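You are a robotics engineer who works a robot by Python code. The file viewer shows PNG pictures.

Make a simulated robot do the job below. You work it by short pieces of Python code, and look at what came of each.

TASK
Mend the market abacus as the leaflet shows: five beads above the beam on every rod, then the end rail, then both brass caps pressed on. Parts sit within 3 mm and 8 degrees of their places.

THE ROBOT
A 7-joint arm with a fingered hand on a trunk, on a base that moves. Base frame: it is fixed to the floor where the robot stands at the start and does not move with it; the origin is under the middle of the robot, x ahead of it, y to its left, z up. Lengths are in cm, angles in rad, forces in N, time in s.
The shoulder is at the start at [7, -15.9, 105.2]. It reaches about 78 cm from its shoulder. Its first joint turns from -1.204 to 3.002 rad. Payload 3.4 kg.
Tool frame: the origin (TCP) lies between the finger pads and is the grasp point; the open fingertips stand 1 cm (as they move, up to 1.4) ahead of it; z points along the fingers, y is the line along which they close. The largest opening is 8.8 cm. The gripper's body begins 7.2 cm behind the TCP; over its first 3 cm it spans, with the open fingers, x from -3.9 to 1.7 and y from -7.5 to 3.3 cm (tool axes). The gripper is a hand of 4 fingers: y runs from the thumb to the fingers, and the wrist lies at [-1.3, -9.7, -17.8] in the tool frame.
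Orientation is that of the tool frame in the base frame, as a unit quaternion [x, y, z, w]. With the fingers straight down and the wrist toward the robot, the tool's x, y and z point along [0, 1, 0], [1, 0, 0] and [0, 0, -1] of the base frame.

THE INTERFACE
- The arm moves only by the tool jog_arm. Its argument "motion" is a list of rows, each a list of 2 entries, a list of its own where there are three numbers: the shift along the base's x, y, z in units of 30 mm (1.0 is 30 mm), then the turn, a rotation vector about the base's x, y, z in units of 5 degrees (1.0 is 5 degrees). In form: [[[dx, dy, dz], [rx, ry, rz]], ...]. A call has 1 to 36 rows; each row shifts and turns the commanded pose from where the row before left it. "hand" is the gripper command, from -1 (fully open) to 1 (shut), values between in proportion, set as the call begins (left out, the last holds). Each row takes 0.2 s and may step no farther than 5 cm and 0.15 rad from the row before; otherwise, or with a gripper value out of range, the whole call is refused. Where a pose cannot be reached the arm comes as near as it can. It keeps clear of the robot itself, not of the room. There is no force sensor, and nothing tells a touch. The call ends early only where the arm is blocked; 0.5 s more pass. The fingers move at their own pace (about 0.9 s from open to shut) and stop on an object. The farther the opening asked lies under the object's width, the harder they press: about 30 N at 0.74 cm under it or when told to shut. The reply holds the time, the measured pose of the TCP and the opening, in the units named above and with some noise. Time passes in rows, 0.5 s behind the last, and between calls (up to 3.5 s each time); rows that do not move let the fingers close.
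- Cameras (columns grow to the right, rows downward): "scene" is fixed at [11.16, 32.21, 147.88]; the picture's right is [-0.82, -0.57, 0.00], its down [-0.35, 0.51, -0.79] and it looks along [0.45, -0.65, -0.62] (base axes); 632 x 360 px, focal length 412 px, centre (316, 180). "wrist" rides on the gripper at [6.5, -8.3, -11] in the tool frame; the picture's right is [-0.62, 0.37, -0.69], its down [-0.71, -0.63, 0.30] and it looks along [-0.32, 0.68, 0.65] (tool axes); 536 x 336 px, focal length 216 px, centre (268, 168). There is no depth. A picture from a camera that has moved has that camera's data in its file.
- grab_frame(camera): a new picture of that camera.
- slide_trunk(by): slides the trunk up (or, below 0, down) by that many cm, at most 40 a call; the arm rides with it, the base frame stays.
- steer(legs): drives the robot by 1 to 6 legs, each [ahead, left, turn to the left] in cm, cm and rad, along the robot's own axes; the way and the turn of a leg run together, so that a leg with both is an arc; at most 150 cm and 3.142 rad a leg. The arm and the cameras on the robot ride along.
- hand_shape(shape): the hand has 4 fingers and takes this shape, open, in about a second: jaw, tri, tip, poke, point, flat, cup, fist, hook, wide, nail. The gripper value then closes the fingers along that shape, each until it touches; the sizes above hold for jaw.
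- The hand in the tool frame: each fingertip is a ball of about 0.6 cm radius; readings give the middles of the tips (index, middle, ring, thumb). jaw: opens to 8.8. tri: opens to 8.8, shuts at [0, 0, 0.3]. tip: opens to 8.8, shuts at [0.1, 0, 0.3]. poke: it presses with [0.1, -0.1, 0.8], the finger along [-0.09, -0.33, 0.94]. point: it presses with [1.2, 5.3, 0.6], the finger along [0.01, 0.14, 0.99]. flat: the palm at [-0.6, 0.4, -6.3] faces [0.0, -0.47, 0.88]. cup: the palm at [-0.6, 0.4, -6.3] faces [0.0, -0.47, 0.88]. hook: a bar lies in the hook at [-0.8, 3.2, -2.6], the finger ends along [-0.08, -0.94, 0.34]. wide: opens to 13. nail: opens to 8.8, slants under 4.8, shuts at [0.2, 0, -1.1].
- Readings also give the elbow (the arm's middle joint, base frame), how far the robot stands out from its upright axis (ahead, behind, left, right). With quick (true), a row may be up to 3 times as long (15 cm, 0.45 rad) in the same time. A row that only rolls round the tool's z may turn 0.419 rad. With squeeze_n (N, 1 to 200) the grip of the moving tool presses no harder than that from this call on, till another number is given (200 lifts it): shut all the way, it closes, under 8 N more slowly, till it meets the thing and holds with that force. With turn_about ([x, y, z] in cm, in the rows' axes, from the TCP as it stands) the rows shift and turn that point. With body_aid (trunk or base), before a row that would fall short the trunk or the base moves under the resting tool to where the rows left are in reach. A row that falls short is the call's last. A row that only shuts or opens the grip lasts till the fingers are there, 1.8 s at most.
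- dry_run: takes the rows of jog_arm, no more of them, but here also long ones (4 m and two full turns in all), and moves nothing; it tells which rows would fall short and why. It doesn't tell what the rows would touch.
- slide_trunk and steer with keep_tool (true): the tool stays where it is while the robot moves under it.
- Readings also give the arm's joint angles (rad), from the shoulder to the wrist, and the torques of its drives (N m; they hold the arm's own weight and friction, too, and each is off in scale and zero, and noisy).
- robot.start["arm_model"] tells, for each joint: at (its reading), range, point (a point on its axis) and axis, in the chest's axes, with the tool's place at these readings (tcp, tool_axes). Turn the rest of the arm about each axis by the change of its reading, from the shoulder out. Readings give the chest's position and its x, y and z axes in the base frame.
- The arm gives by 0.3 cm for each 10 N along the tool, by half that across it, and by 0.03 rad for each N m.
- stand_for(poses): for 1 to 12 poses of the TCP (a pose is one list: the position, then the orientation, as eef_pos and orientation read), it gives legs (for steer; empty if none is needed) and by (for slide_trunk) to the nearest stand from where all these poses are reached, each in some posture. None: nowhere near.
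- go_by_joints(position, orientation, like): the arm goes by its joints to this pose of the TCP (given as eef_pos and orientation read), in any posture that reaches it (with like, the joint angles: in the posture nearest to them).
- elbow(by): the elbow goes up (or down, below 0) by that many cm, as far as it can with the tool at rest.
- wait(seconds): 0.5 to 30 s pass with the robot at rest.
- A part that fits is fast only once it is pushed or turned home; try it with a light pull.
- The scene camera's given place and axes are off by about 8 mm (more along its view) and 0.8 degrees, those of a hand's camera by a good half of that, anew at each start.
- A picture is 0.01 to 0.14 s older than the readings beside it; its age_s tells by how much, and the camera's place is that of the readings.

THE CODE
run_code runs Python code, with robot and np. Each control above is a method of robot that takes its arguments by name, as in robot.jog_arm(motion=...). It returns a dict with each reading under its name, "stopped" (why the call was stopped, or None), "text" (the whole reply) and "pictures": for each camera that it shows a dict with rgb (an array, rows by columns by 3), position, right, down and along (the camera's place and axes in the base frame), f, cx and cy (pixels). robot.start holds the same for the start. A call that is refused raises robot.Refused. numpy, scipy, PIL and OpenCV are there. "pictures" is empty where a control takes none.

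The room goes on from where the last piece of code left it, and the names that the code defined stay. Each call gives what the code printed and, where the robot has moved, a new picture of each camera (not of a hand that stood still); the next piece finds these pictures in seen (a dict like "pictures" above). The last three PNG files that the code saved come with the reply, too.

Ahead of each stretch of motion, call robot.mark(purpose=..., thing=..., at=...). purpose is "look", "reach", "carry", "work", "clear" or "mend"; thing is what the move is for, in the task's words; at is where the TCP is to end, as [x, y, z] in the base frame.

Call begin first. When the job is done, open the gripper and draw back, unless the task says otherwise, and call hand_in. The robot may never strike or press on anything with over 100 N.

Request:
begin()

```text
The code runs in /workdir/runs/start0.
time: 0.0
eef_pos: [32.5, -44.31, 101.99]
orientation: [0.707, 0.708, 0.0, 0.0]
width: 8.78
shape: jaw
fingertips: [[0.48, 4.93, 0.16], [-0.89, 4.98, 0.24], [-2.3, 5.01, 0.01], [0.01, -4.99, 0.12]]
joint angles: [2.67, -0.024, -1.328, 1.963, -1.929, 1.204, 1.325]
joint torques: [8.39, -5.32, -1.24, -3.86, 0.47, 0.18, 0.03]
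elbow: [20.25, -18.05, 129.84]
trunk travel left (down, up): [-67.5, 16.5]
robot x, y, heading: [-0.06, 0.32, -0.005]
stands out: [38.9, 22.5, 22.6, 49.9]
chest position: [0.07, -0.14, 105.19]
chest axes: [[1.0, 0.0, -0.0002], [0.0, 1.0, 0.0014], [0.0002, -0.0014, 1.0]]
at 0 s; pictures: scene, wrist
```

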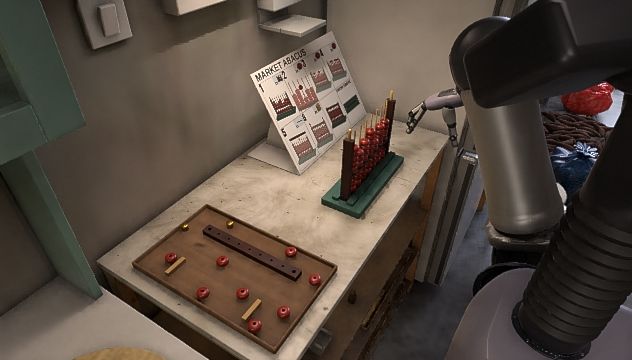

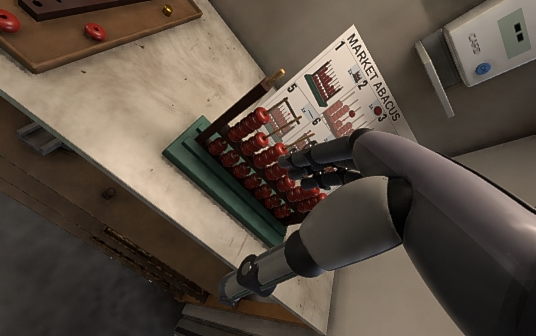

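```python
from PIL import Image
import cv2, json
print(robot.start.keys())
for k,v in robot.start.items():
    if k not in ('pictures',): print(k, v)
P=robot.start['pictures']
for c in P:
    print(c,{k:(v if k!='rgb' else v.shape) for k,v in P[c].items()})
def crop(img,x0,y0,x1,y1,s,name):
    im=Image.fromarray(img[y0:y1,x0:x1]).resize(((x1-x0)*s,(y1-y0)*s),Image.BICUBIC); im.save(name)
crop(P['scene']['rgb'],240,20,420,230,5,'a.png')
crop(P['scene']['rgb'],110,190,350,360,5,'b.png')
crop(P['wrist']['rgb'],150,10,430,260,4,'c.png')
```

```text
dict_keys(['stopped', 'text', 'time', 'eef_pos', 'orientation', 'width', 'shape', 'fingertips', 'joint angles', 'joint torques', 'elbow', 'trunk travel left (down, up)', 'robot x, y, heading', 'stands out', 'chest position', 'chest axes', 'pictures', 'arm_model'])
stopped None
text time: 0.0
eef_pos: [32.5, -44.31, 101.99]
orientation: [0.707, 0.708, 0.0, 0.0]
width: 8.78
shape: jaw
fingertips: [[0.48, 4.93, 0.16], [-0.89, 4.98, 0.24], [-2.3, 5.01, 0.01], [0.01, -4.99, 0.12]]
joint angles: [2.67, -0.024, -1.328, 1.963, -1.929, 1.204, 1.325]
joint torques: [8.39, -5.32, -1.24, -3.86, 0.47, 0.18, 0.03]
elbow: [20.25, -18.05, 129.84]
trunk travel left (down, up): [-67.5, 16.5]
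robot x, y, heading: [-0.06, 0.32, -0.005]
stands out: [38.9, 22.5, 22.6, 49.9]
chest position: [0.07, -0.14, 105.19]
chest axes: [[1.0, 0.0, -0.0002], [0.0, 1.0, 0.0014], [0.0002, -0.0014, 1.0]]
time 0.0
eef_pos [32.5, -44.31, 101.99]
orientation [0.707, 0.708, 0.0, 0.0]
width 8.78
shape jaw
fingertips [[0.48, 4.93, 0.16], [-0.89, 4.98, 0.24], [-2.3, 5.01, 0.01], [0.01, -4.99, 0.12]]
joint angles [2.67, -0.024, -1.328, 1.963, -1.929, 1.204, 1.325]
joint torques [8.39, -5.32, -1.24, -3.86, 0.47, 0.18, 0.03]
elbow [20.25, -18.05, 129.84]
trunk travel left (down, up) [-67.5, 16.5]
robot x, y, heading [-0.06, 0.32, -0.005]
stands out [38.9, 22.5, 22.6, 49.9]
chest position [0.07, -0.14, 105.19]
chest axes [[1.0, 0.0, -0.0002], [0.0, 1.0, 0.0014], [0.0002, -0.0014, 1.0]]
arm_model {'at': [2.67123, -0.02443, -1.3275, 1.96315, -1.92807, 1.20428, 1.32523], 'range': [[-1.15192, 2.96706], [-0.40143, 2.56563], [-2.56563, 2.56563], [0.03491, 2.51327], [-2.86234, 2.86234], [-2.00713, 2.00713], [-3.00197, 3.00197]], 'point': [[6.98, -9.07, 0.04], [6.98, -15.73, 0.05], [10.78, -15.52, 7.53], [20.3, -17.79, 24.73], [22.07, -27.26, 23.05], [22.77, -45.28, 14.68], [26.08, -45.28, 10.29]], 'axis': [[0.0, -1.0, 0.0014], [0.8914, -0.0006, -0.4531], [0.453, 0.0256, 0.8911], [0.8625, 0.2402, -0.4454], [0.0351, -0.9064, -0.4209], [0.7745, -0.2415, 0.5846], [0.6022, -0.0013, -0.7983]], 'slides': [False, False, False, False, False, False, False], 'tcp': [32.46, -44.05, -3.1], 'tool_axes': [[-0.0005, 1.0, -0.002], [1.0, 0.0005, 0.0005], [0.0005, -0.002, -1.0]]}
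scene {'position': array([ 11.16,  32.21, 147.88]), 'right': array([-0.8246, -0.5657,  0.    ]), 'down': array([-0.3487,  0.5082, -0.7875]), 'along': array([ 0.4455, -0.6494, -0.6163]), 'f': 411.6, 'cx': 316.0, 'cy': 180.0, 'age_s': 0.04, 'rgb': (360, 632, 3)}
wrist {'position': array([ 24.27, -37.64, 113.06]), 'right': array([ 0.369 , -0.6205,  0.6919]), 'down': array([-0.6288, -0.7149, -0.3057]), 'along': array([ 0.6844, -0.3222, -0.6541]), 'f': 215.6, 'cx': 268.0, 'cy': 168.0, 'age_s': 0.036, 'rgb': (336, 536, 3)}
at 0 s; pictures: a.png, b.png, c.png
```

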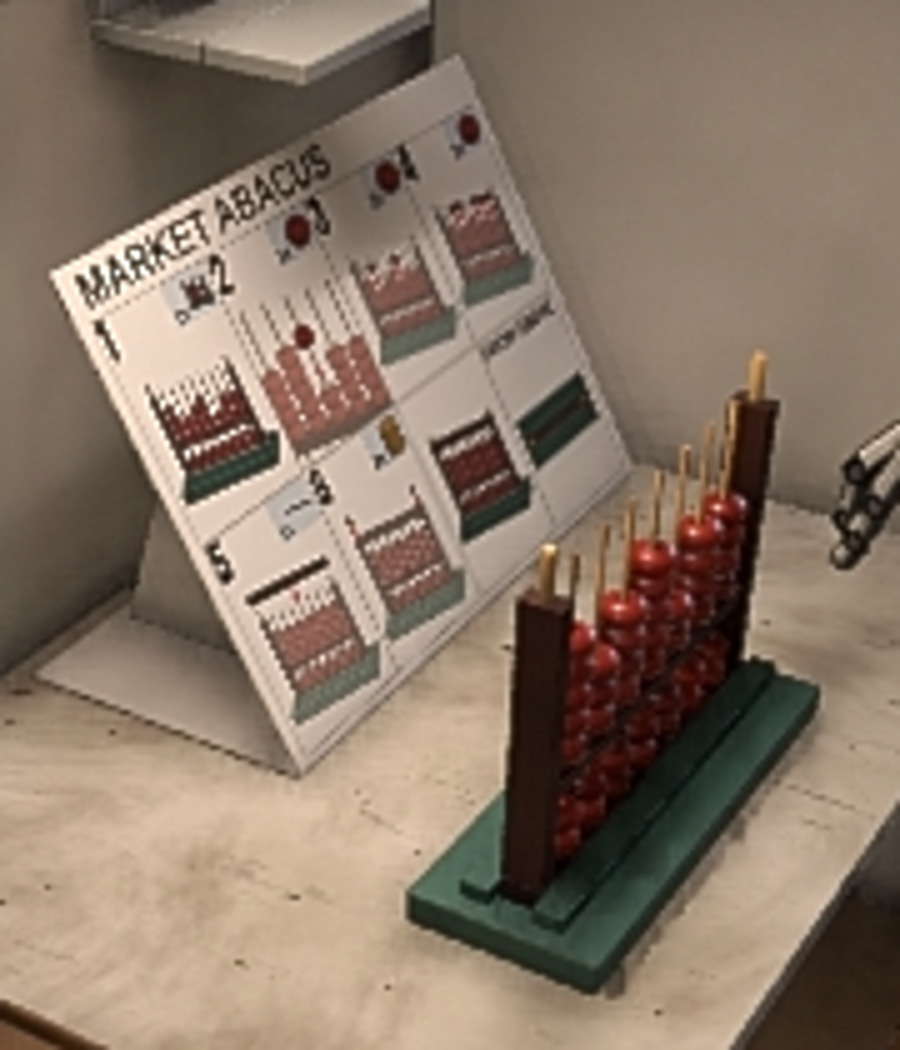

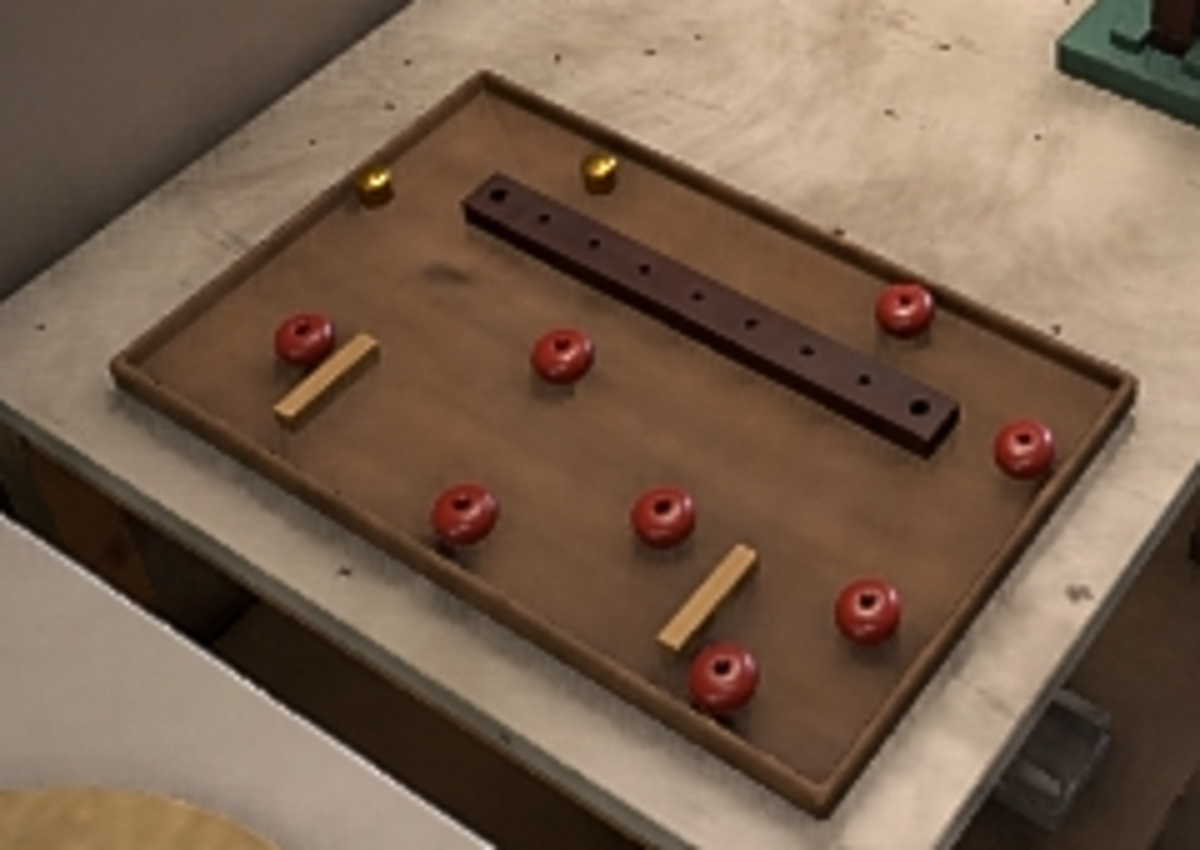

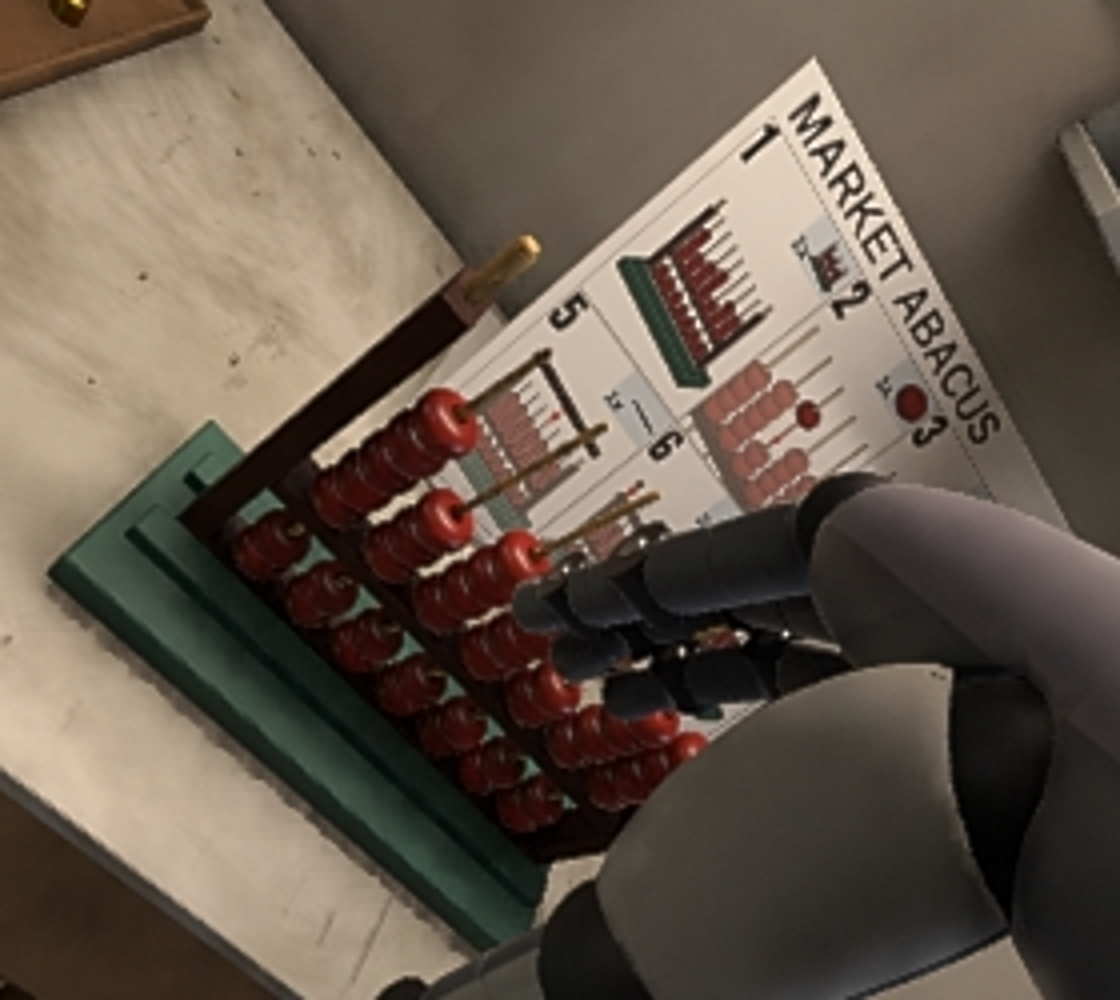

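```python
from scipy.spatial.transform import Rotation as Rot
def avg(cam,n=6):
    fr=[robot.grab_frame(camera=cam)['pictures'][cam] for i in range(n)]
    p=dict(fr[-1]); p['rgb']=np.mean([f['rgb'].astype(float) for f in fr],0)
    for k in ('position','right','down','along'): p[k]=np.mean([f[k] for f in fr],0)
    return p
def crop(img,x0,y0,x1,y1,s,name,gamma=1.0,grid=0):
    a=np.asarray(img)[y0:y1,x0:x1].astype(np.float32)
    a=cv2.resize(a,None,fx=s,fy=s,interpolation=cv2.INTER_CUBIC)
    a=(255*(np.clip(a,0,255)/255)**gamma).astype(np.uint8).copy()
    if grid:
        for x in range((x0//grid+1)*grid,x1,grid):
            X=int((x-x0+0.5)*s); cv2.line(a,(X,0),(X,8),(0,255,255),1); cv2.putText(a,str(x),(X-12,20),0,0.4,(0,255,255),1)
        for y in range((y0//grid+1)*grid,y1,grid):
            Y=int((y-y0+0.5)*s); cv2.line(a,(0,Y),(8,Y),(0,255,255),1); cv2.putText(a,str(y),(10,Y+4),0,0.4,(0,255,255),1)
    Image.fromarray(a).save(name); return a
S0=avg('scene',12); W0=avg('wrist',12)
print(S0['position'],W0['position'],W0['right'],W0['down'],W0['along'])
crop(S0['rgb'],245,25,375,180,8,'a.png',0.7)
crop(S0['rgb'],315,80,415,225,8,'b.png',0.6,10)
crop(W0['rgb'],190,50,350,240,7,'c.png',0.6,10)
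```

```text
[ 11.16  32.21 147.88] [ 24.27 -37.64 113.06] [ 0.369  -0.6205  0.6919] [-0.6288 -0.7149 -0.3057] [ 0.6844 -0.3222 -0.6541]
at 0 s; pictures: a.png, b.png, c.png
```

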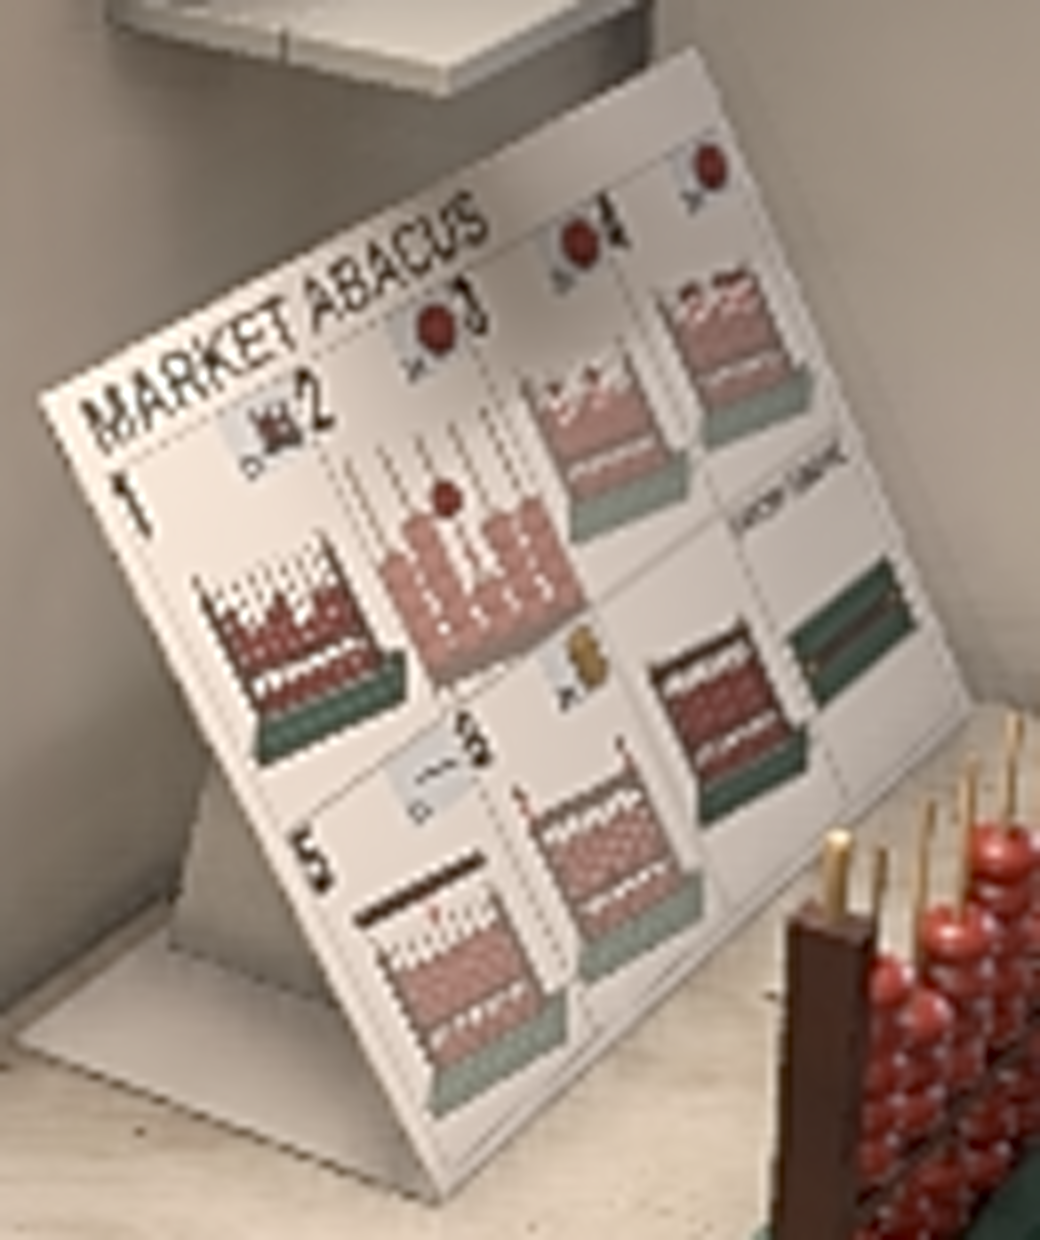

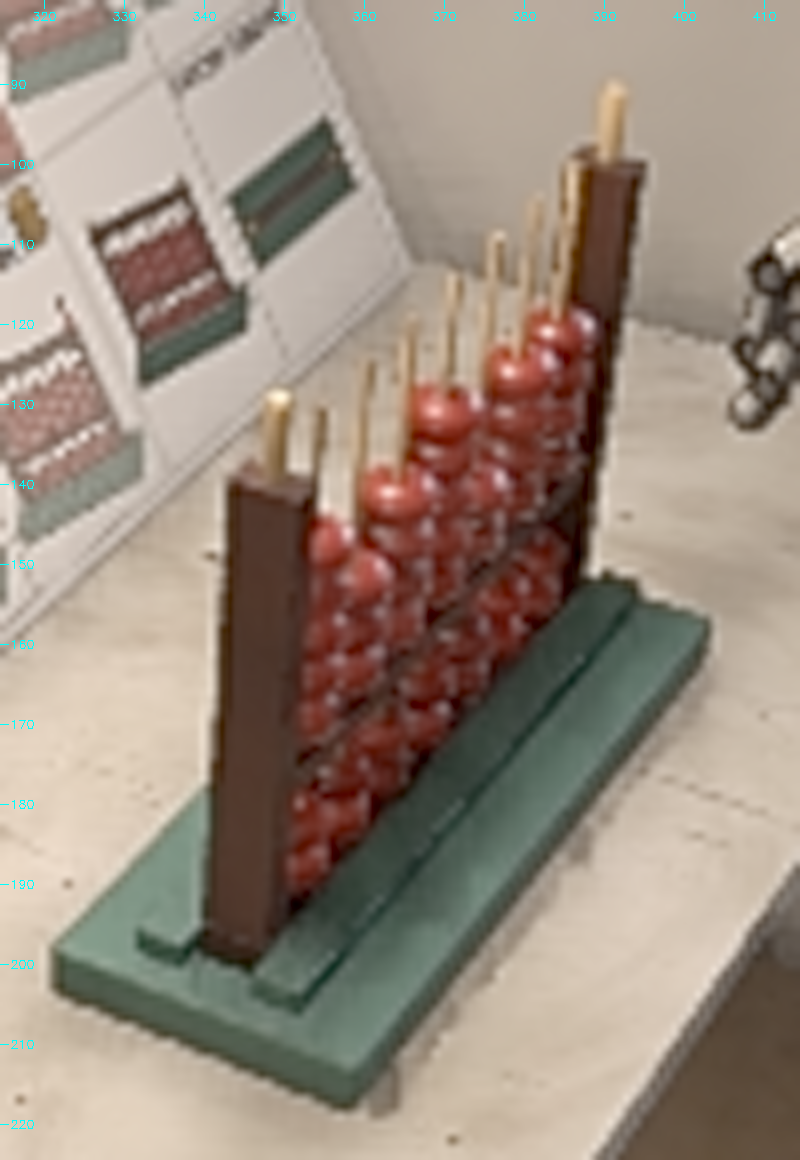

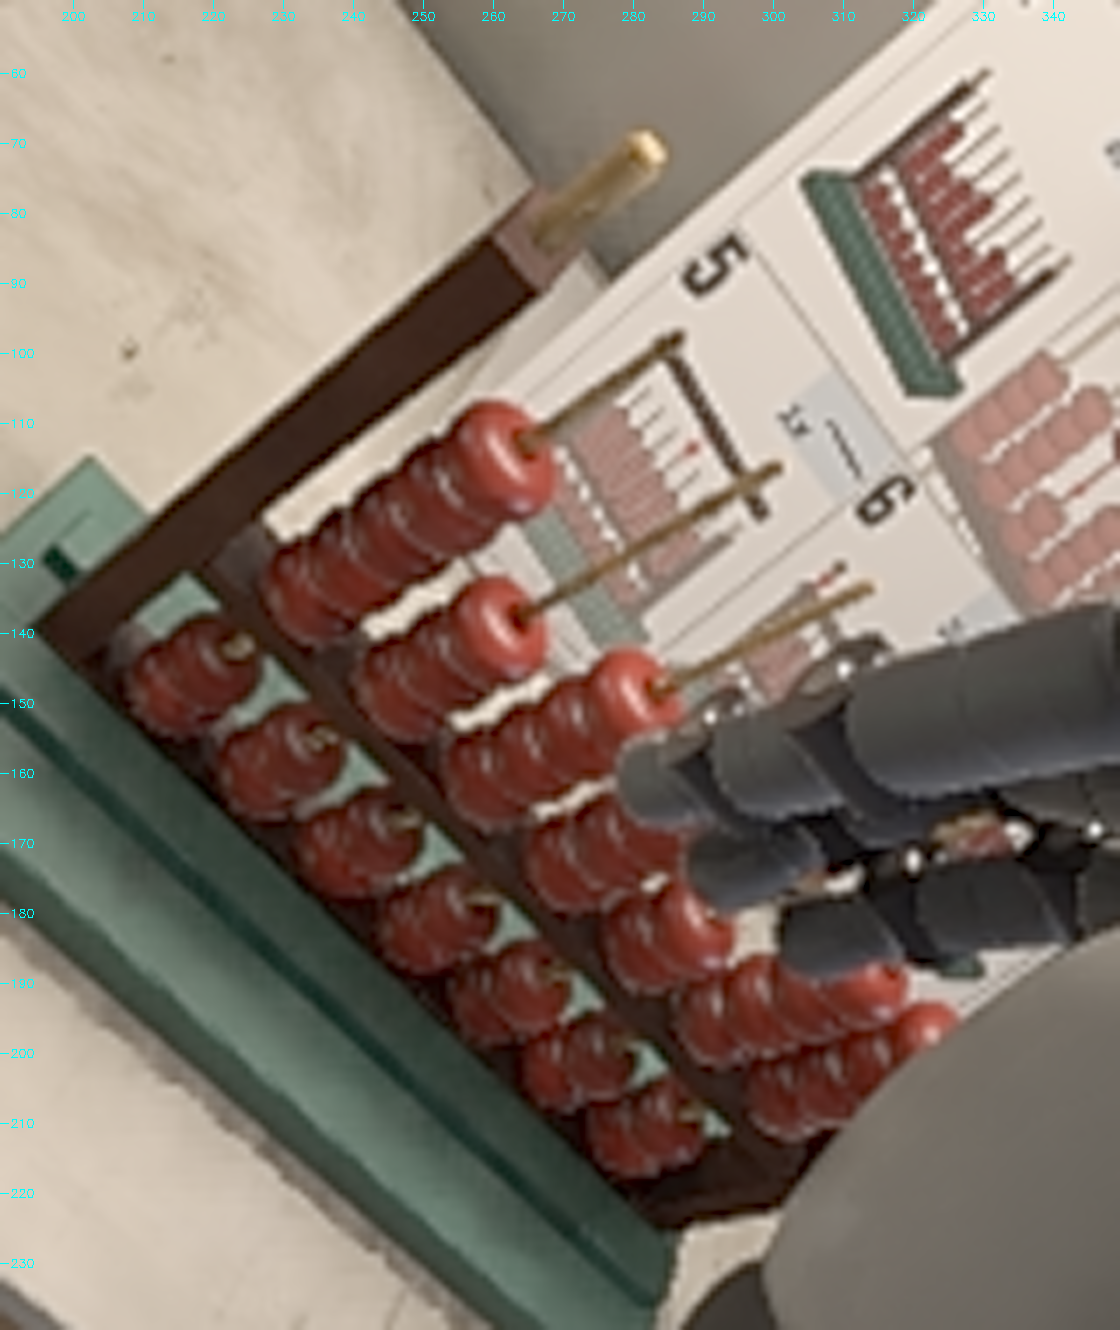

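```python
import time
def ray(p,u,v):
    d=p['along']+p['right']*(u+0.5-p['cx'])/p['f']+p['down']*(v+0.5-p['cy'])/p['f']
    return np.array(p['position'],float),d/np.linalg.norm(d)
def proj(p,X):
    d=np.asarray(X,float)-p['position']; z=d@p['along']
    return np.stack([p['cx']-0.5+p['f']*(d@p['right'])/z,p['cy']-0.5+p['f']*(d@p['down'])/z],-1)
def tri(obs):
    A=np.zeros((3,3));b=np.zeros(3)
    for p,uv in obs:
        o,d=ray(p,*uv);M=np.eye(3)-np.outer(d,d);A+=M;b+=M@o
    X=np.linalg.solve(A,b)
    return X,[np.round(proj(p,X)-uv,1) for p,uv in obs]
def onz(p,u,v,z):
    o,d=ray(p,u,v);return o+d*(z-o[2])/d[2]
np.set_printoptions(precision=2,suppress=True,linewidth=150)
for n,a,b in [('dowelL',(349.2,129),(282.5,71)),('r1',(354.5,130.5),(286.5,97.5)),('r2',(360.5,124.5),(300.5,116.2)),('r3',(366,119),(313.5,133.5)),('base far L',(321,198),(202.5,114.7)),('base near L',(358,213),(162,152)),('leaf TL',(249.7,74.5),(353.5,24))]:
    print(n,*tri([(S0,a),(W0,b)]))
crop(W0['rgb'],0,0,220,110,6,'a.png',0.6,10)
crop(S0['rgb'],125,195,245,300,10,'b.png',0.7,10)
crop(S0['rgb'],225,230,345,360,9,'c.png',0.7,10)
```

```text
dowelL [ 50.59 -38.63  99.98] [array([-0.3, -2.7]), array([-4.7,  1.5])]
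r1 [ 50.83 -41.61  98.1 ] [array([-0.3, -2.9]), array([-4.9,  1.5])]
r2 [ 51.03 -44.87  98.07] [array([-0.2, -2.9]), array([-4.8,  1.2])]
r3 [ 51.3  -48.16  97.97] [array([-0. , -2.9]), array([-4.9,  1. ])]
base far L [ 56.23 -35.83  78.13] [array([-0.4, -0.7]), array([-0.9,  0.5])]
base near L [ 44.95 -36.46  77.5 ] [array([1.4, 1.4]), array([ 2.4, -1.8])]
leaf TL [ 82.36 -41.65 104.23] [array([ 0.4, -3.1]), array([-3.9,  0.9])]
at 0 s; pictures: a.png, b.png, c.png
```

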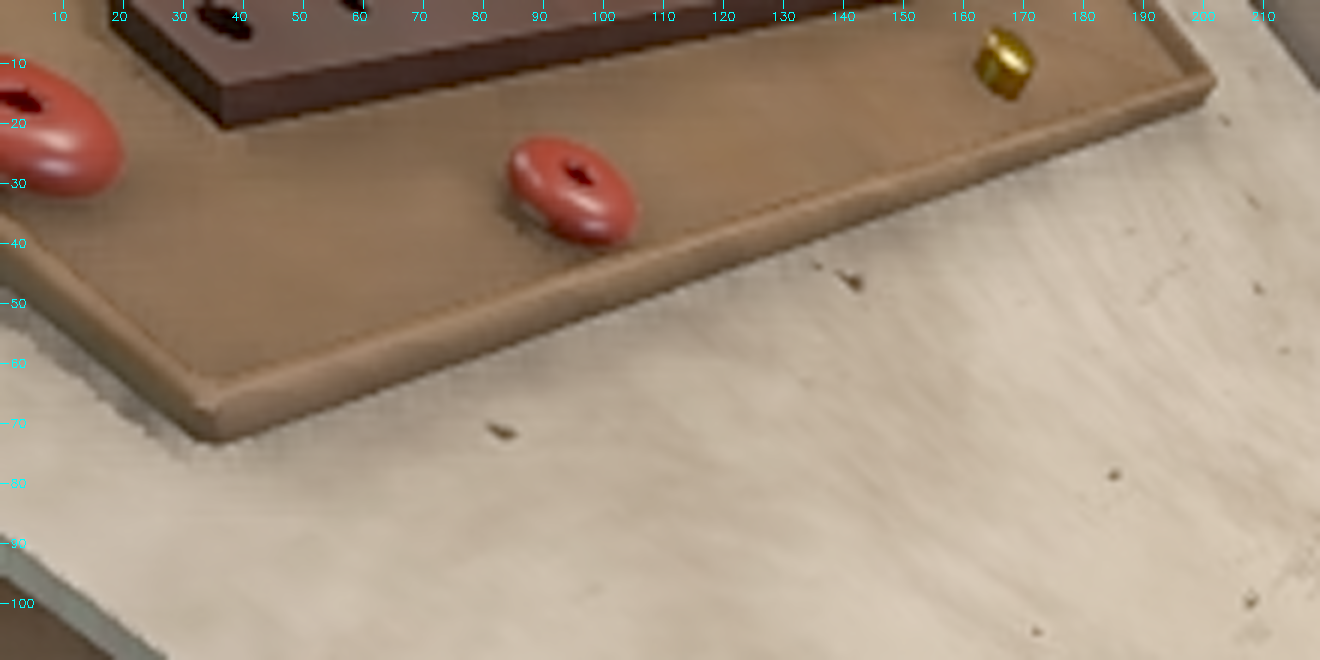

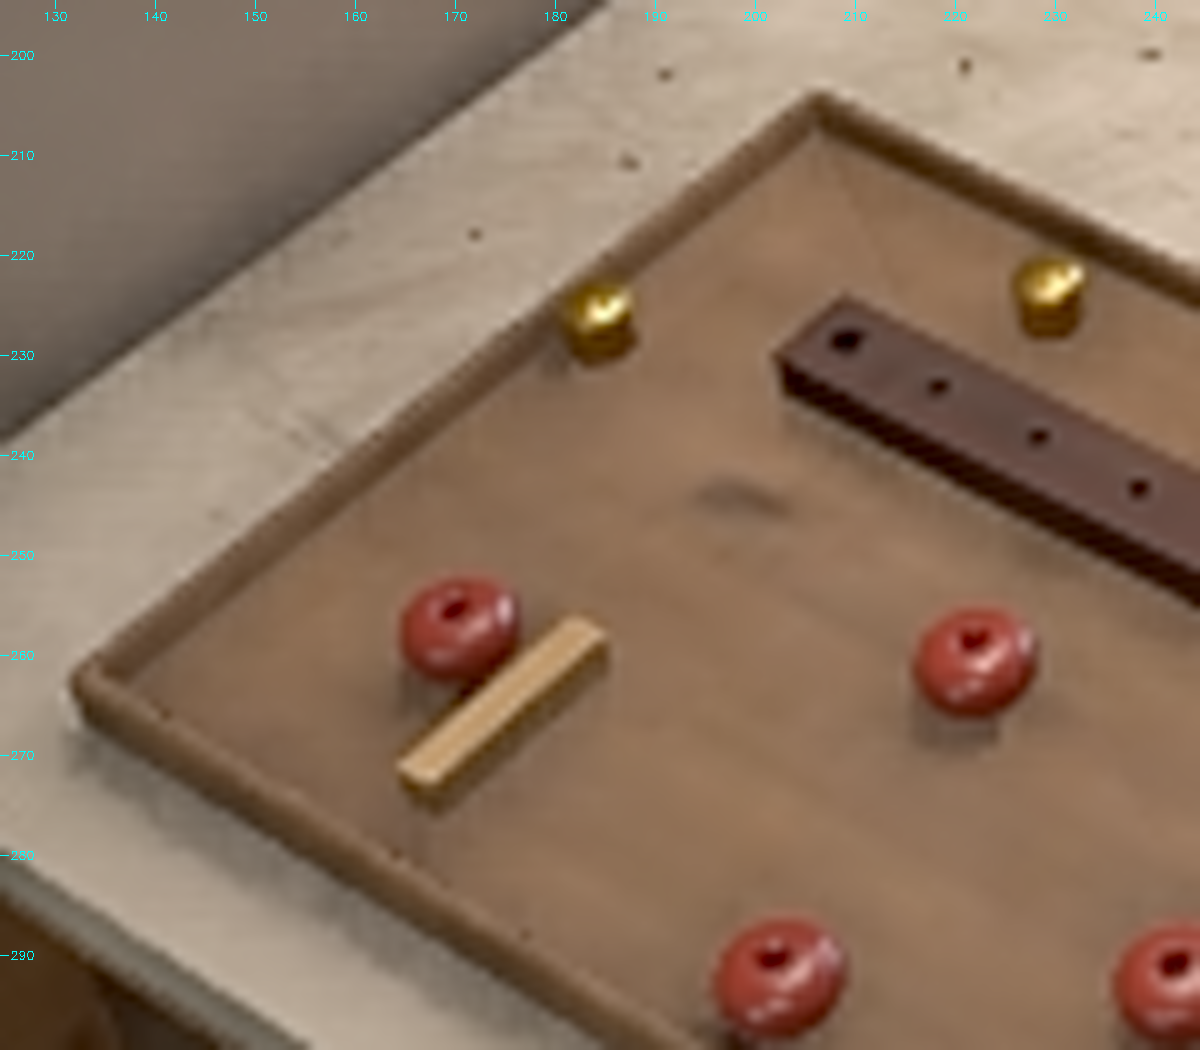

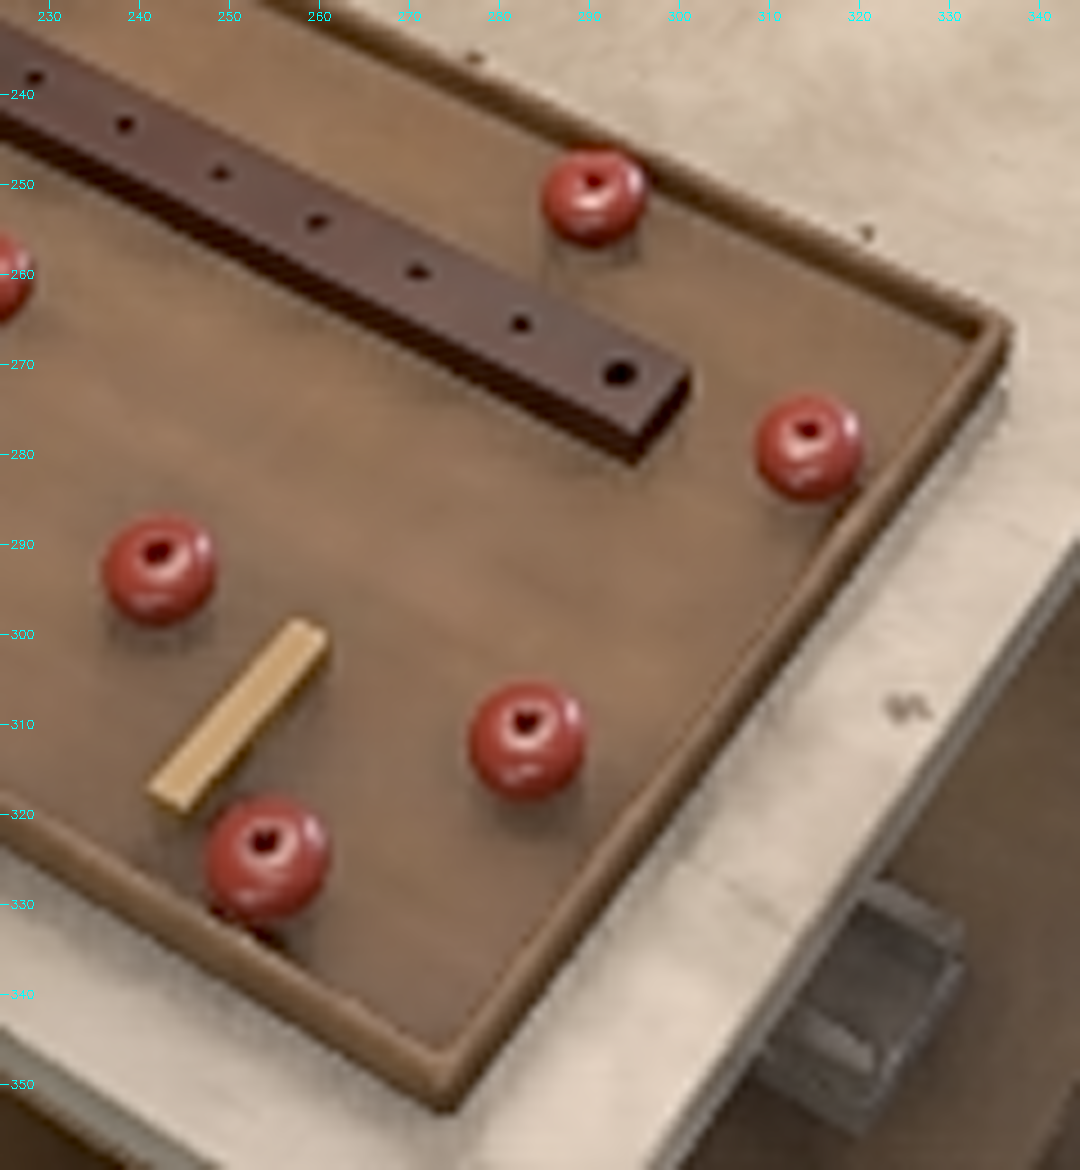

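```python
def topview(p,z,x0,x1,y0,y1,s):
    # image: right = -y, up = +x
    ys=np.arange(y1,y0,-1/s);xs=np.arange(x1,x0,-1/s)
    Y,X=np.meshgrid(ys,xs);Pw=np.stack([X,Y,np.full_like(X,z)],-1)
    uv=proj(p,Pw).astype(np.float32)
    return cv2.remap(np.asarray(p['rgb']).astype(np.float32),uv[...,0],uv[...,1],cv2.INTER_CUBIC)
def save(a,name,g=0.7):
    Image.fromarray((255*(np.clip(a,0,255)/255)**g).astype(np.uint8)).save(name)
a=topview(S0,76,32,90,-75,20,12);b=topview(W0,76,32,90,-75,20,12)
save(np.vstack([a,b]),'a.png')
crop(S0['rgb'],195,140,345,270,8,'b.png',1.0,10)
crop(W0['rgb'],100,0,290,170,6,'c.png',1.0,10)
```

```text
at 0 s; pictures: a.png, b.png, c.png
```

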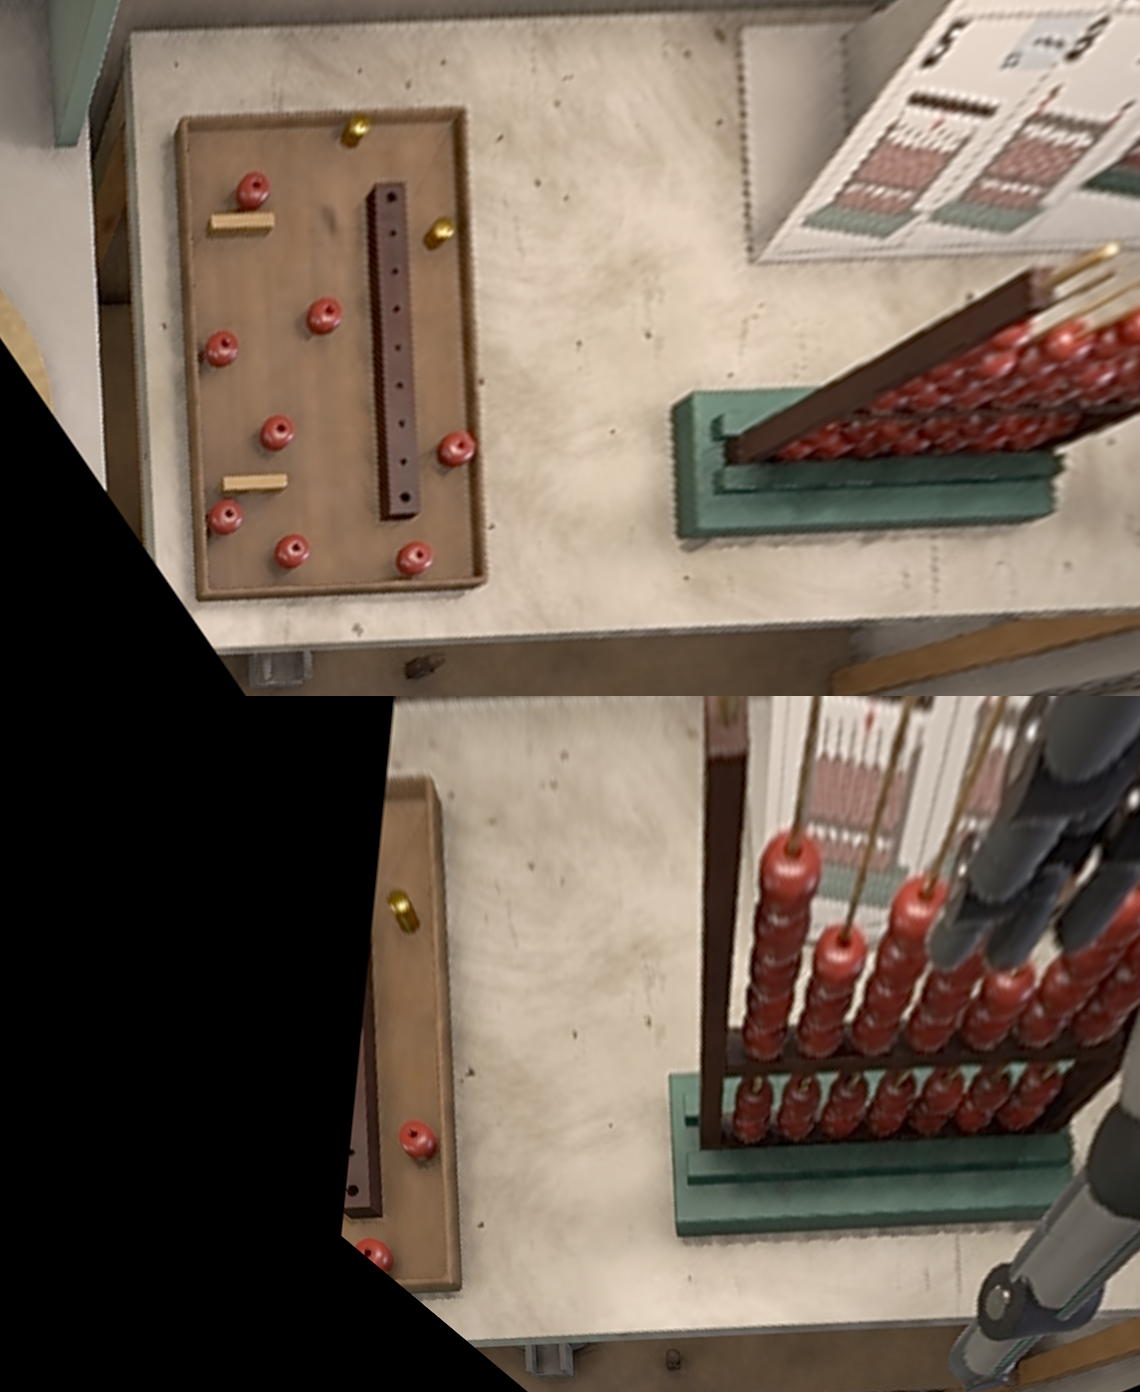

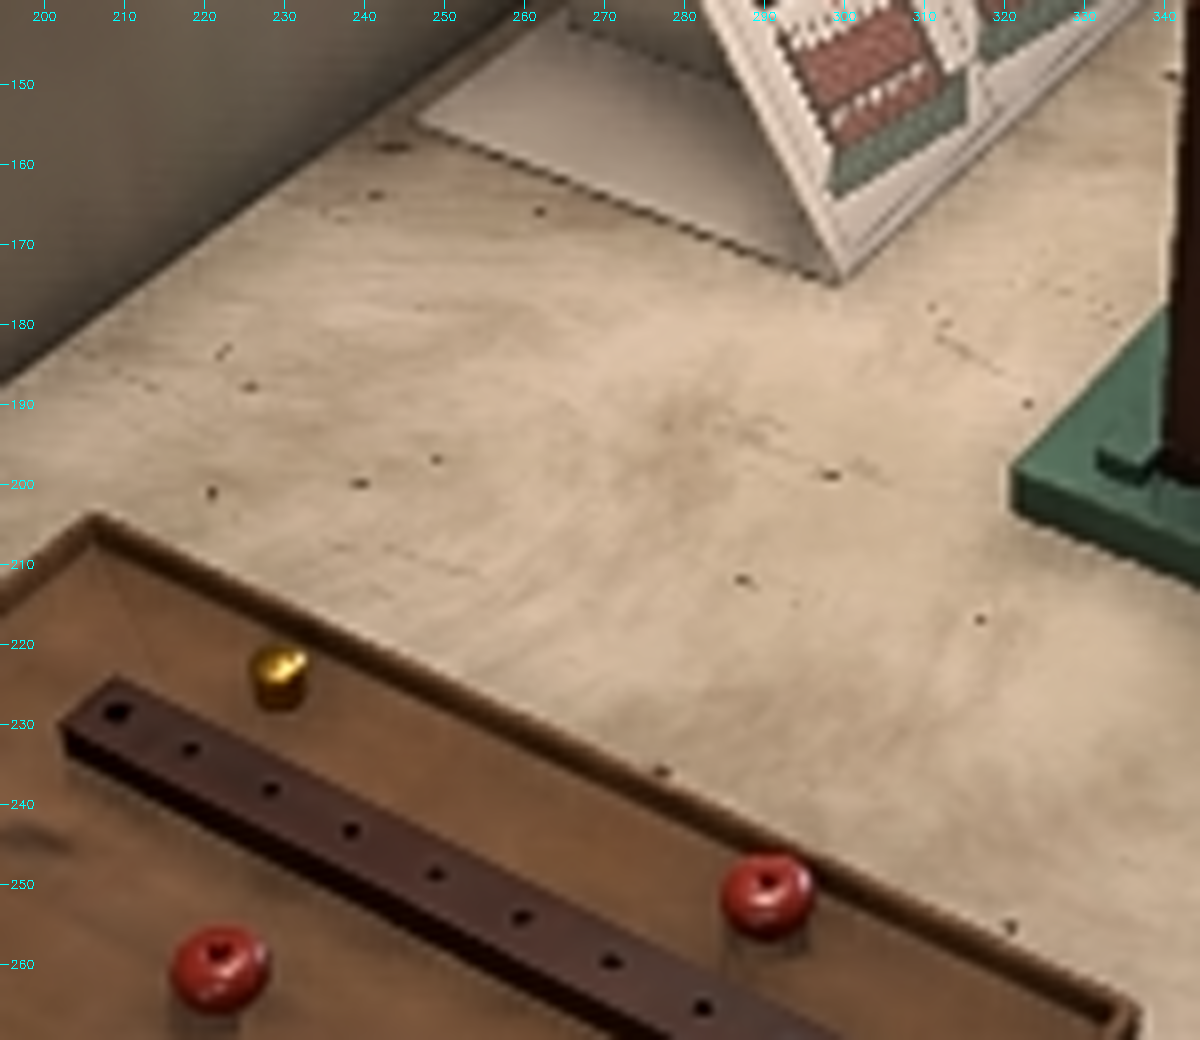

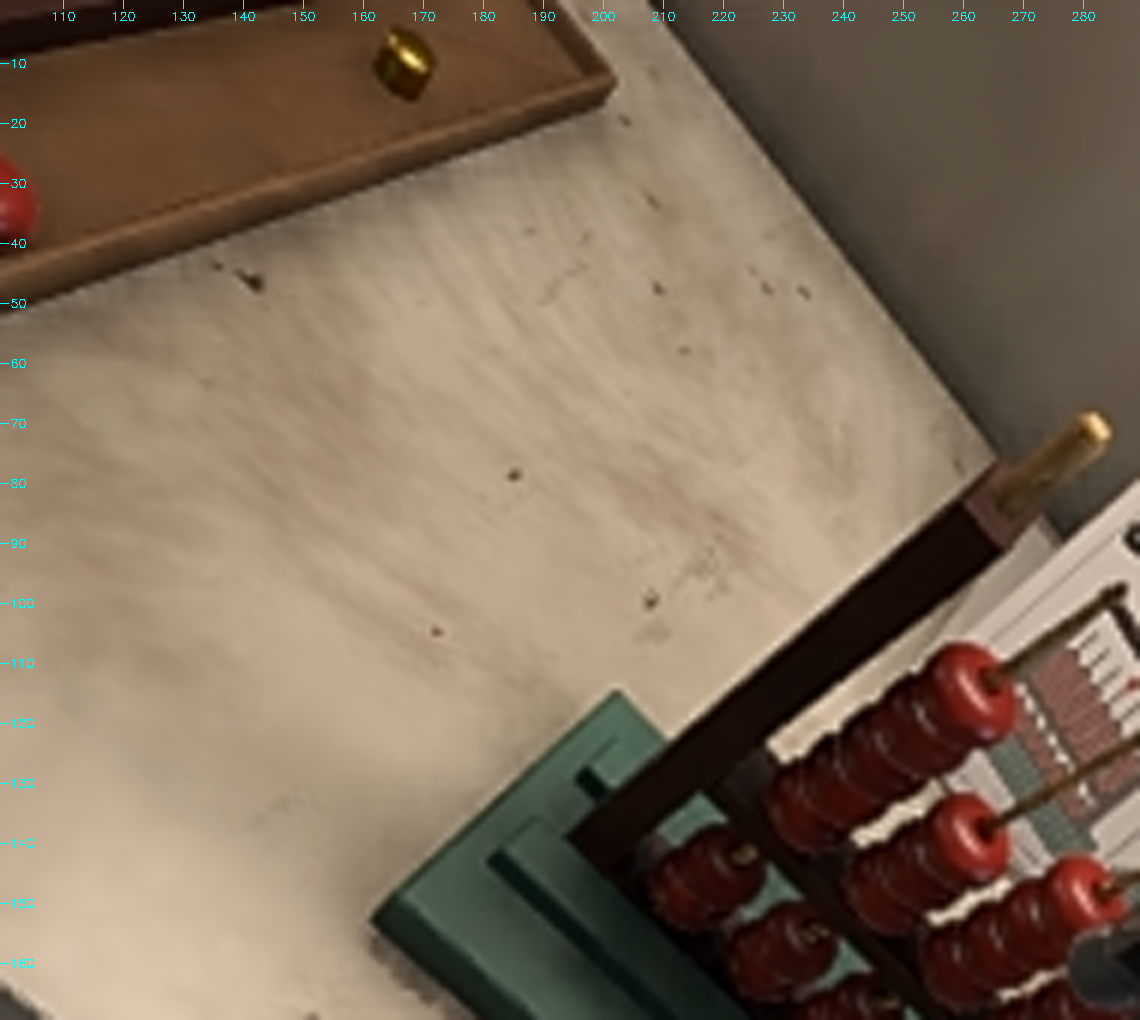

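```python
R0=Rot.from_quat(robot.start['orientation']).as_matrix(); p0=np.array(robot.start['eef_pos'])
def camtool(p,pos,R):
    C=np.stack([p['right'],p['down'],p['along']],1)
    return R.T@(p['position']-pos), R.T@C
np.set_printoptions(precision=3,suppress=True,linewidth=150)
print(camtool(W0,p0,R0))
def over(p,x0,y0,x1,y1,s,name,pts=(),circ=(),gamma=0.6,grid=10,lines=()):
    a=crop(p['rgb'],x0,y0,x1,y1,s,name,gamma,grid)
    f=lambda uv:(int(round((uv[0]-x0+0.5)*s*16-8)),int(round((uv[1]-y0+0.5)*s*16-8)))
    for X in pts:
        cv2.circle(a,f(proj(p,X)),32,(0,255,0),-1,cv2.LINE_AA,4)
    for X,r in circ:
        d=X-p['position'];L=np.linalg.norm(d);d=d/L;e1=np.cross(d,[0.1,0.2,1]);e1/=np.linalg.norm(e1);e2=np.cross(d,e1)
        t=np.linspace(0,2*np.pi,40)[:,None]
        uv=proj(p,X+r*(np.cos(t)*e1+np.sin(t)*e2))
        cv2.polylines(a,[np.array([f(q) for q in uv])],True,(0,255,0),1,cv2.LINE_AA,4)
    for Ls in lines:
        uv=proj(p,np.array(Ls));cv2.polylines(a,[np.array([f(q) for q in uv])],False,(0,255,0),1,cv2.LINE_AA,4)
    Image.fromarray(a).save(name);return a
tips=[p0+R0@np.array(t) for t in robot.start['fingertips']]
over(W0,265,140,335,200,14,'a.png',circ=[(t,0.6) for t in tips])
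over(W0,205,245,295,315,12,'b.png',circ=[(t,0.6) for t in tips])
over(S0,395,80,475,160,12,'c.png',circ=[(t,0.6) for t in tips]);
```

```text
(array([  6.682,  -8.221, -11.07 ]), array([[-0.621, -0.714, -0.323],
       [ 0.368, -0.63 ,  0.684],
       [-0.692,  0.306,  0.654]]))
at 0 s; pictures: a.png, b.png, c.png
```

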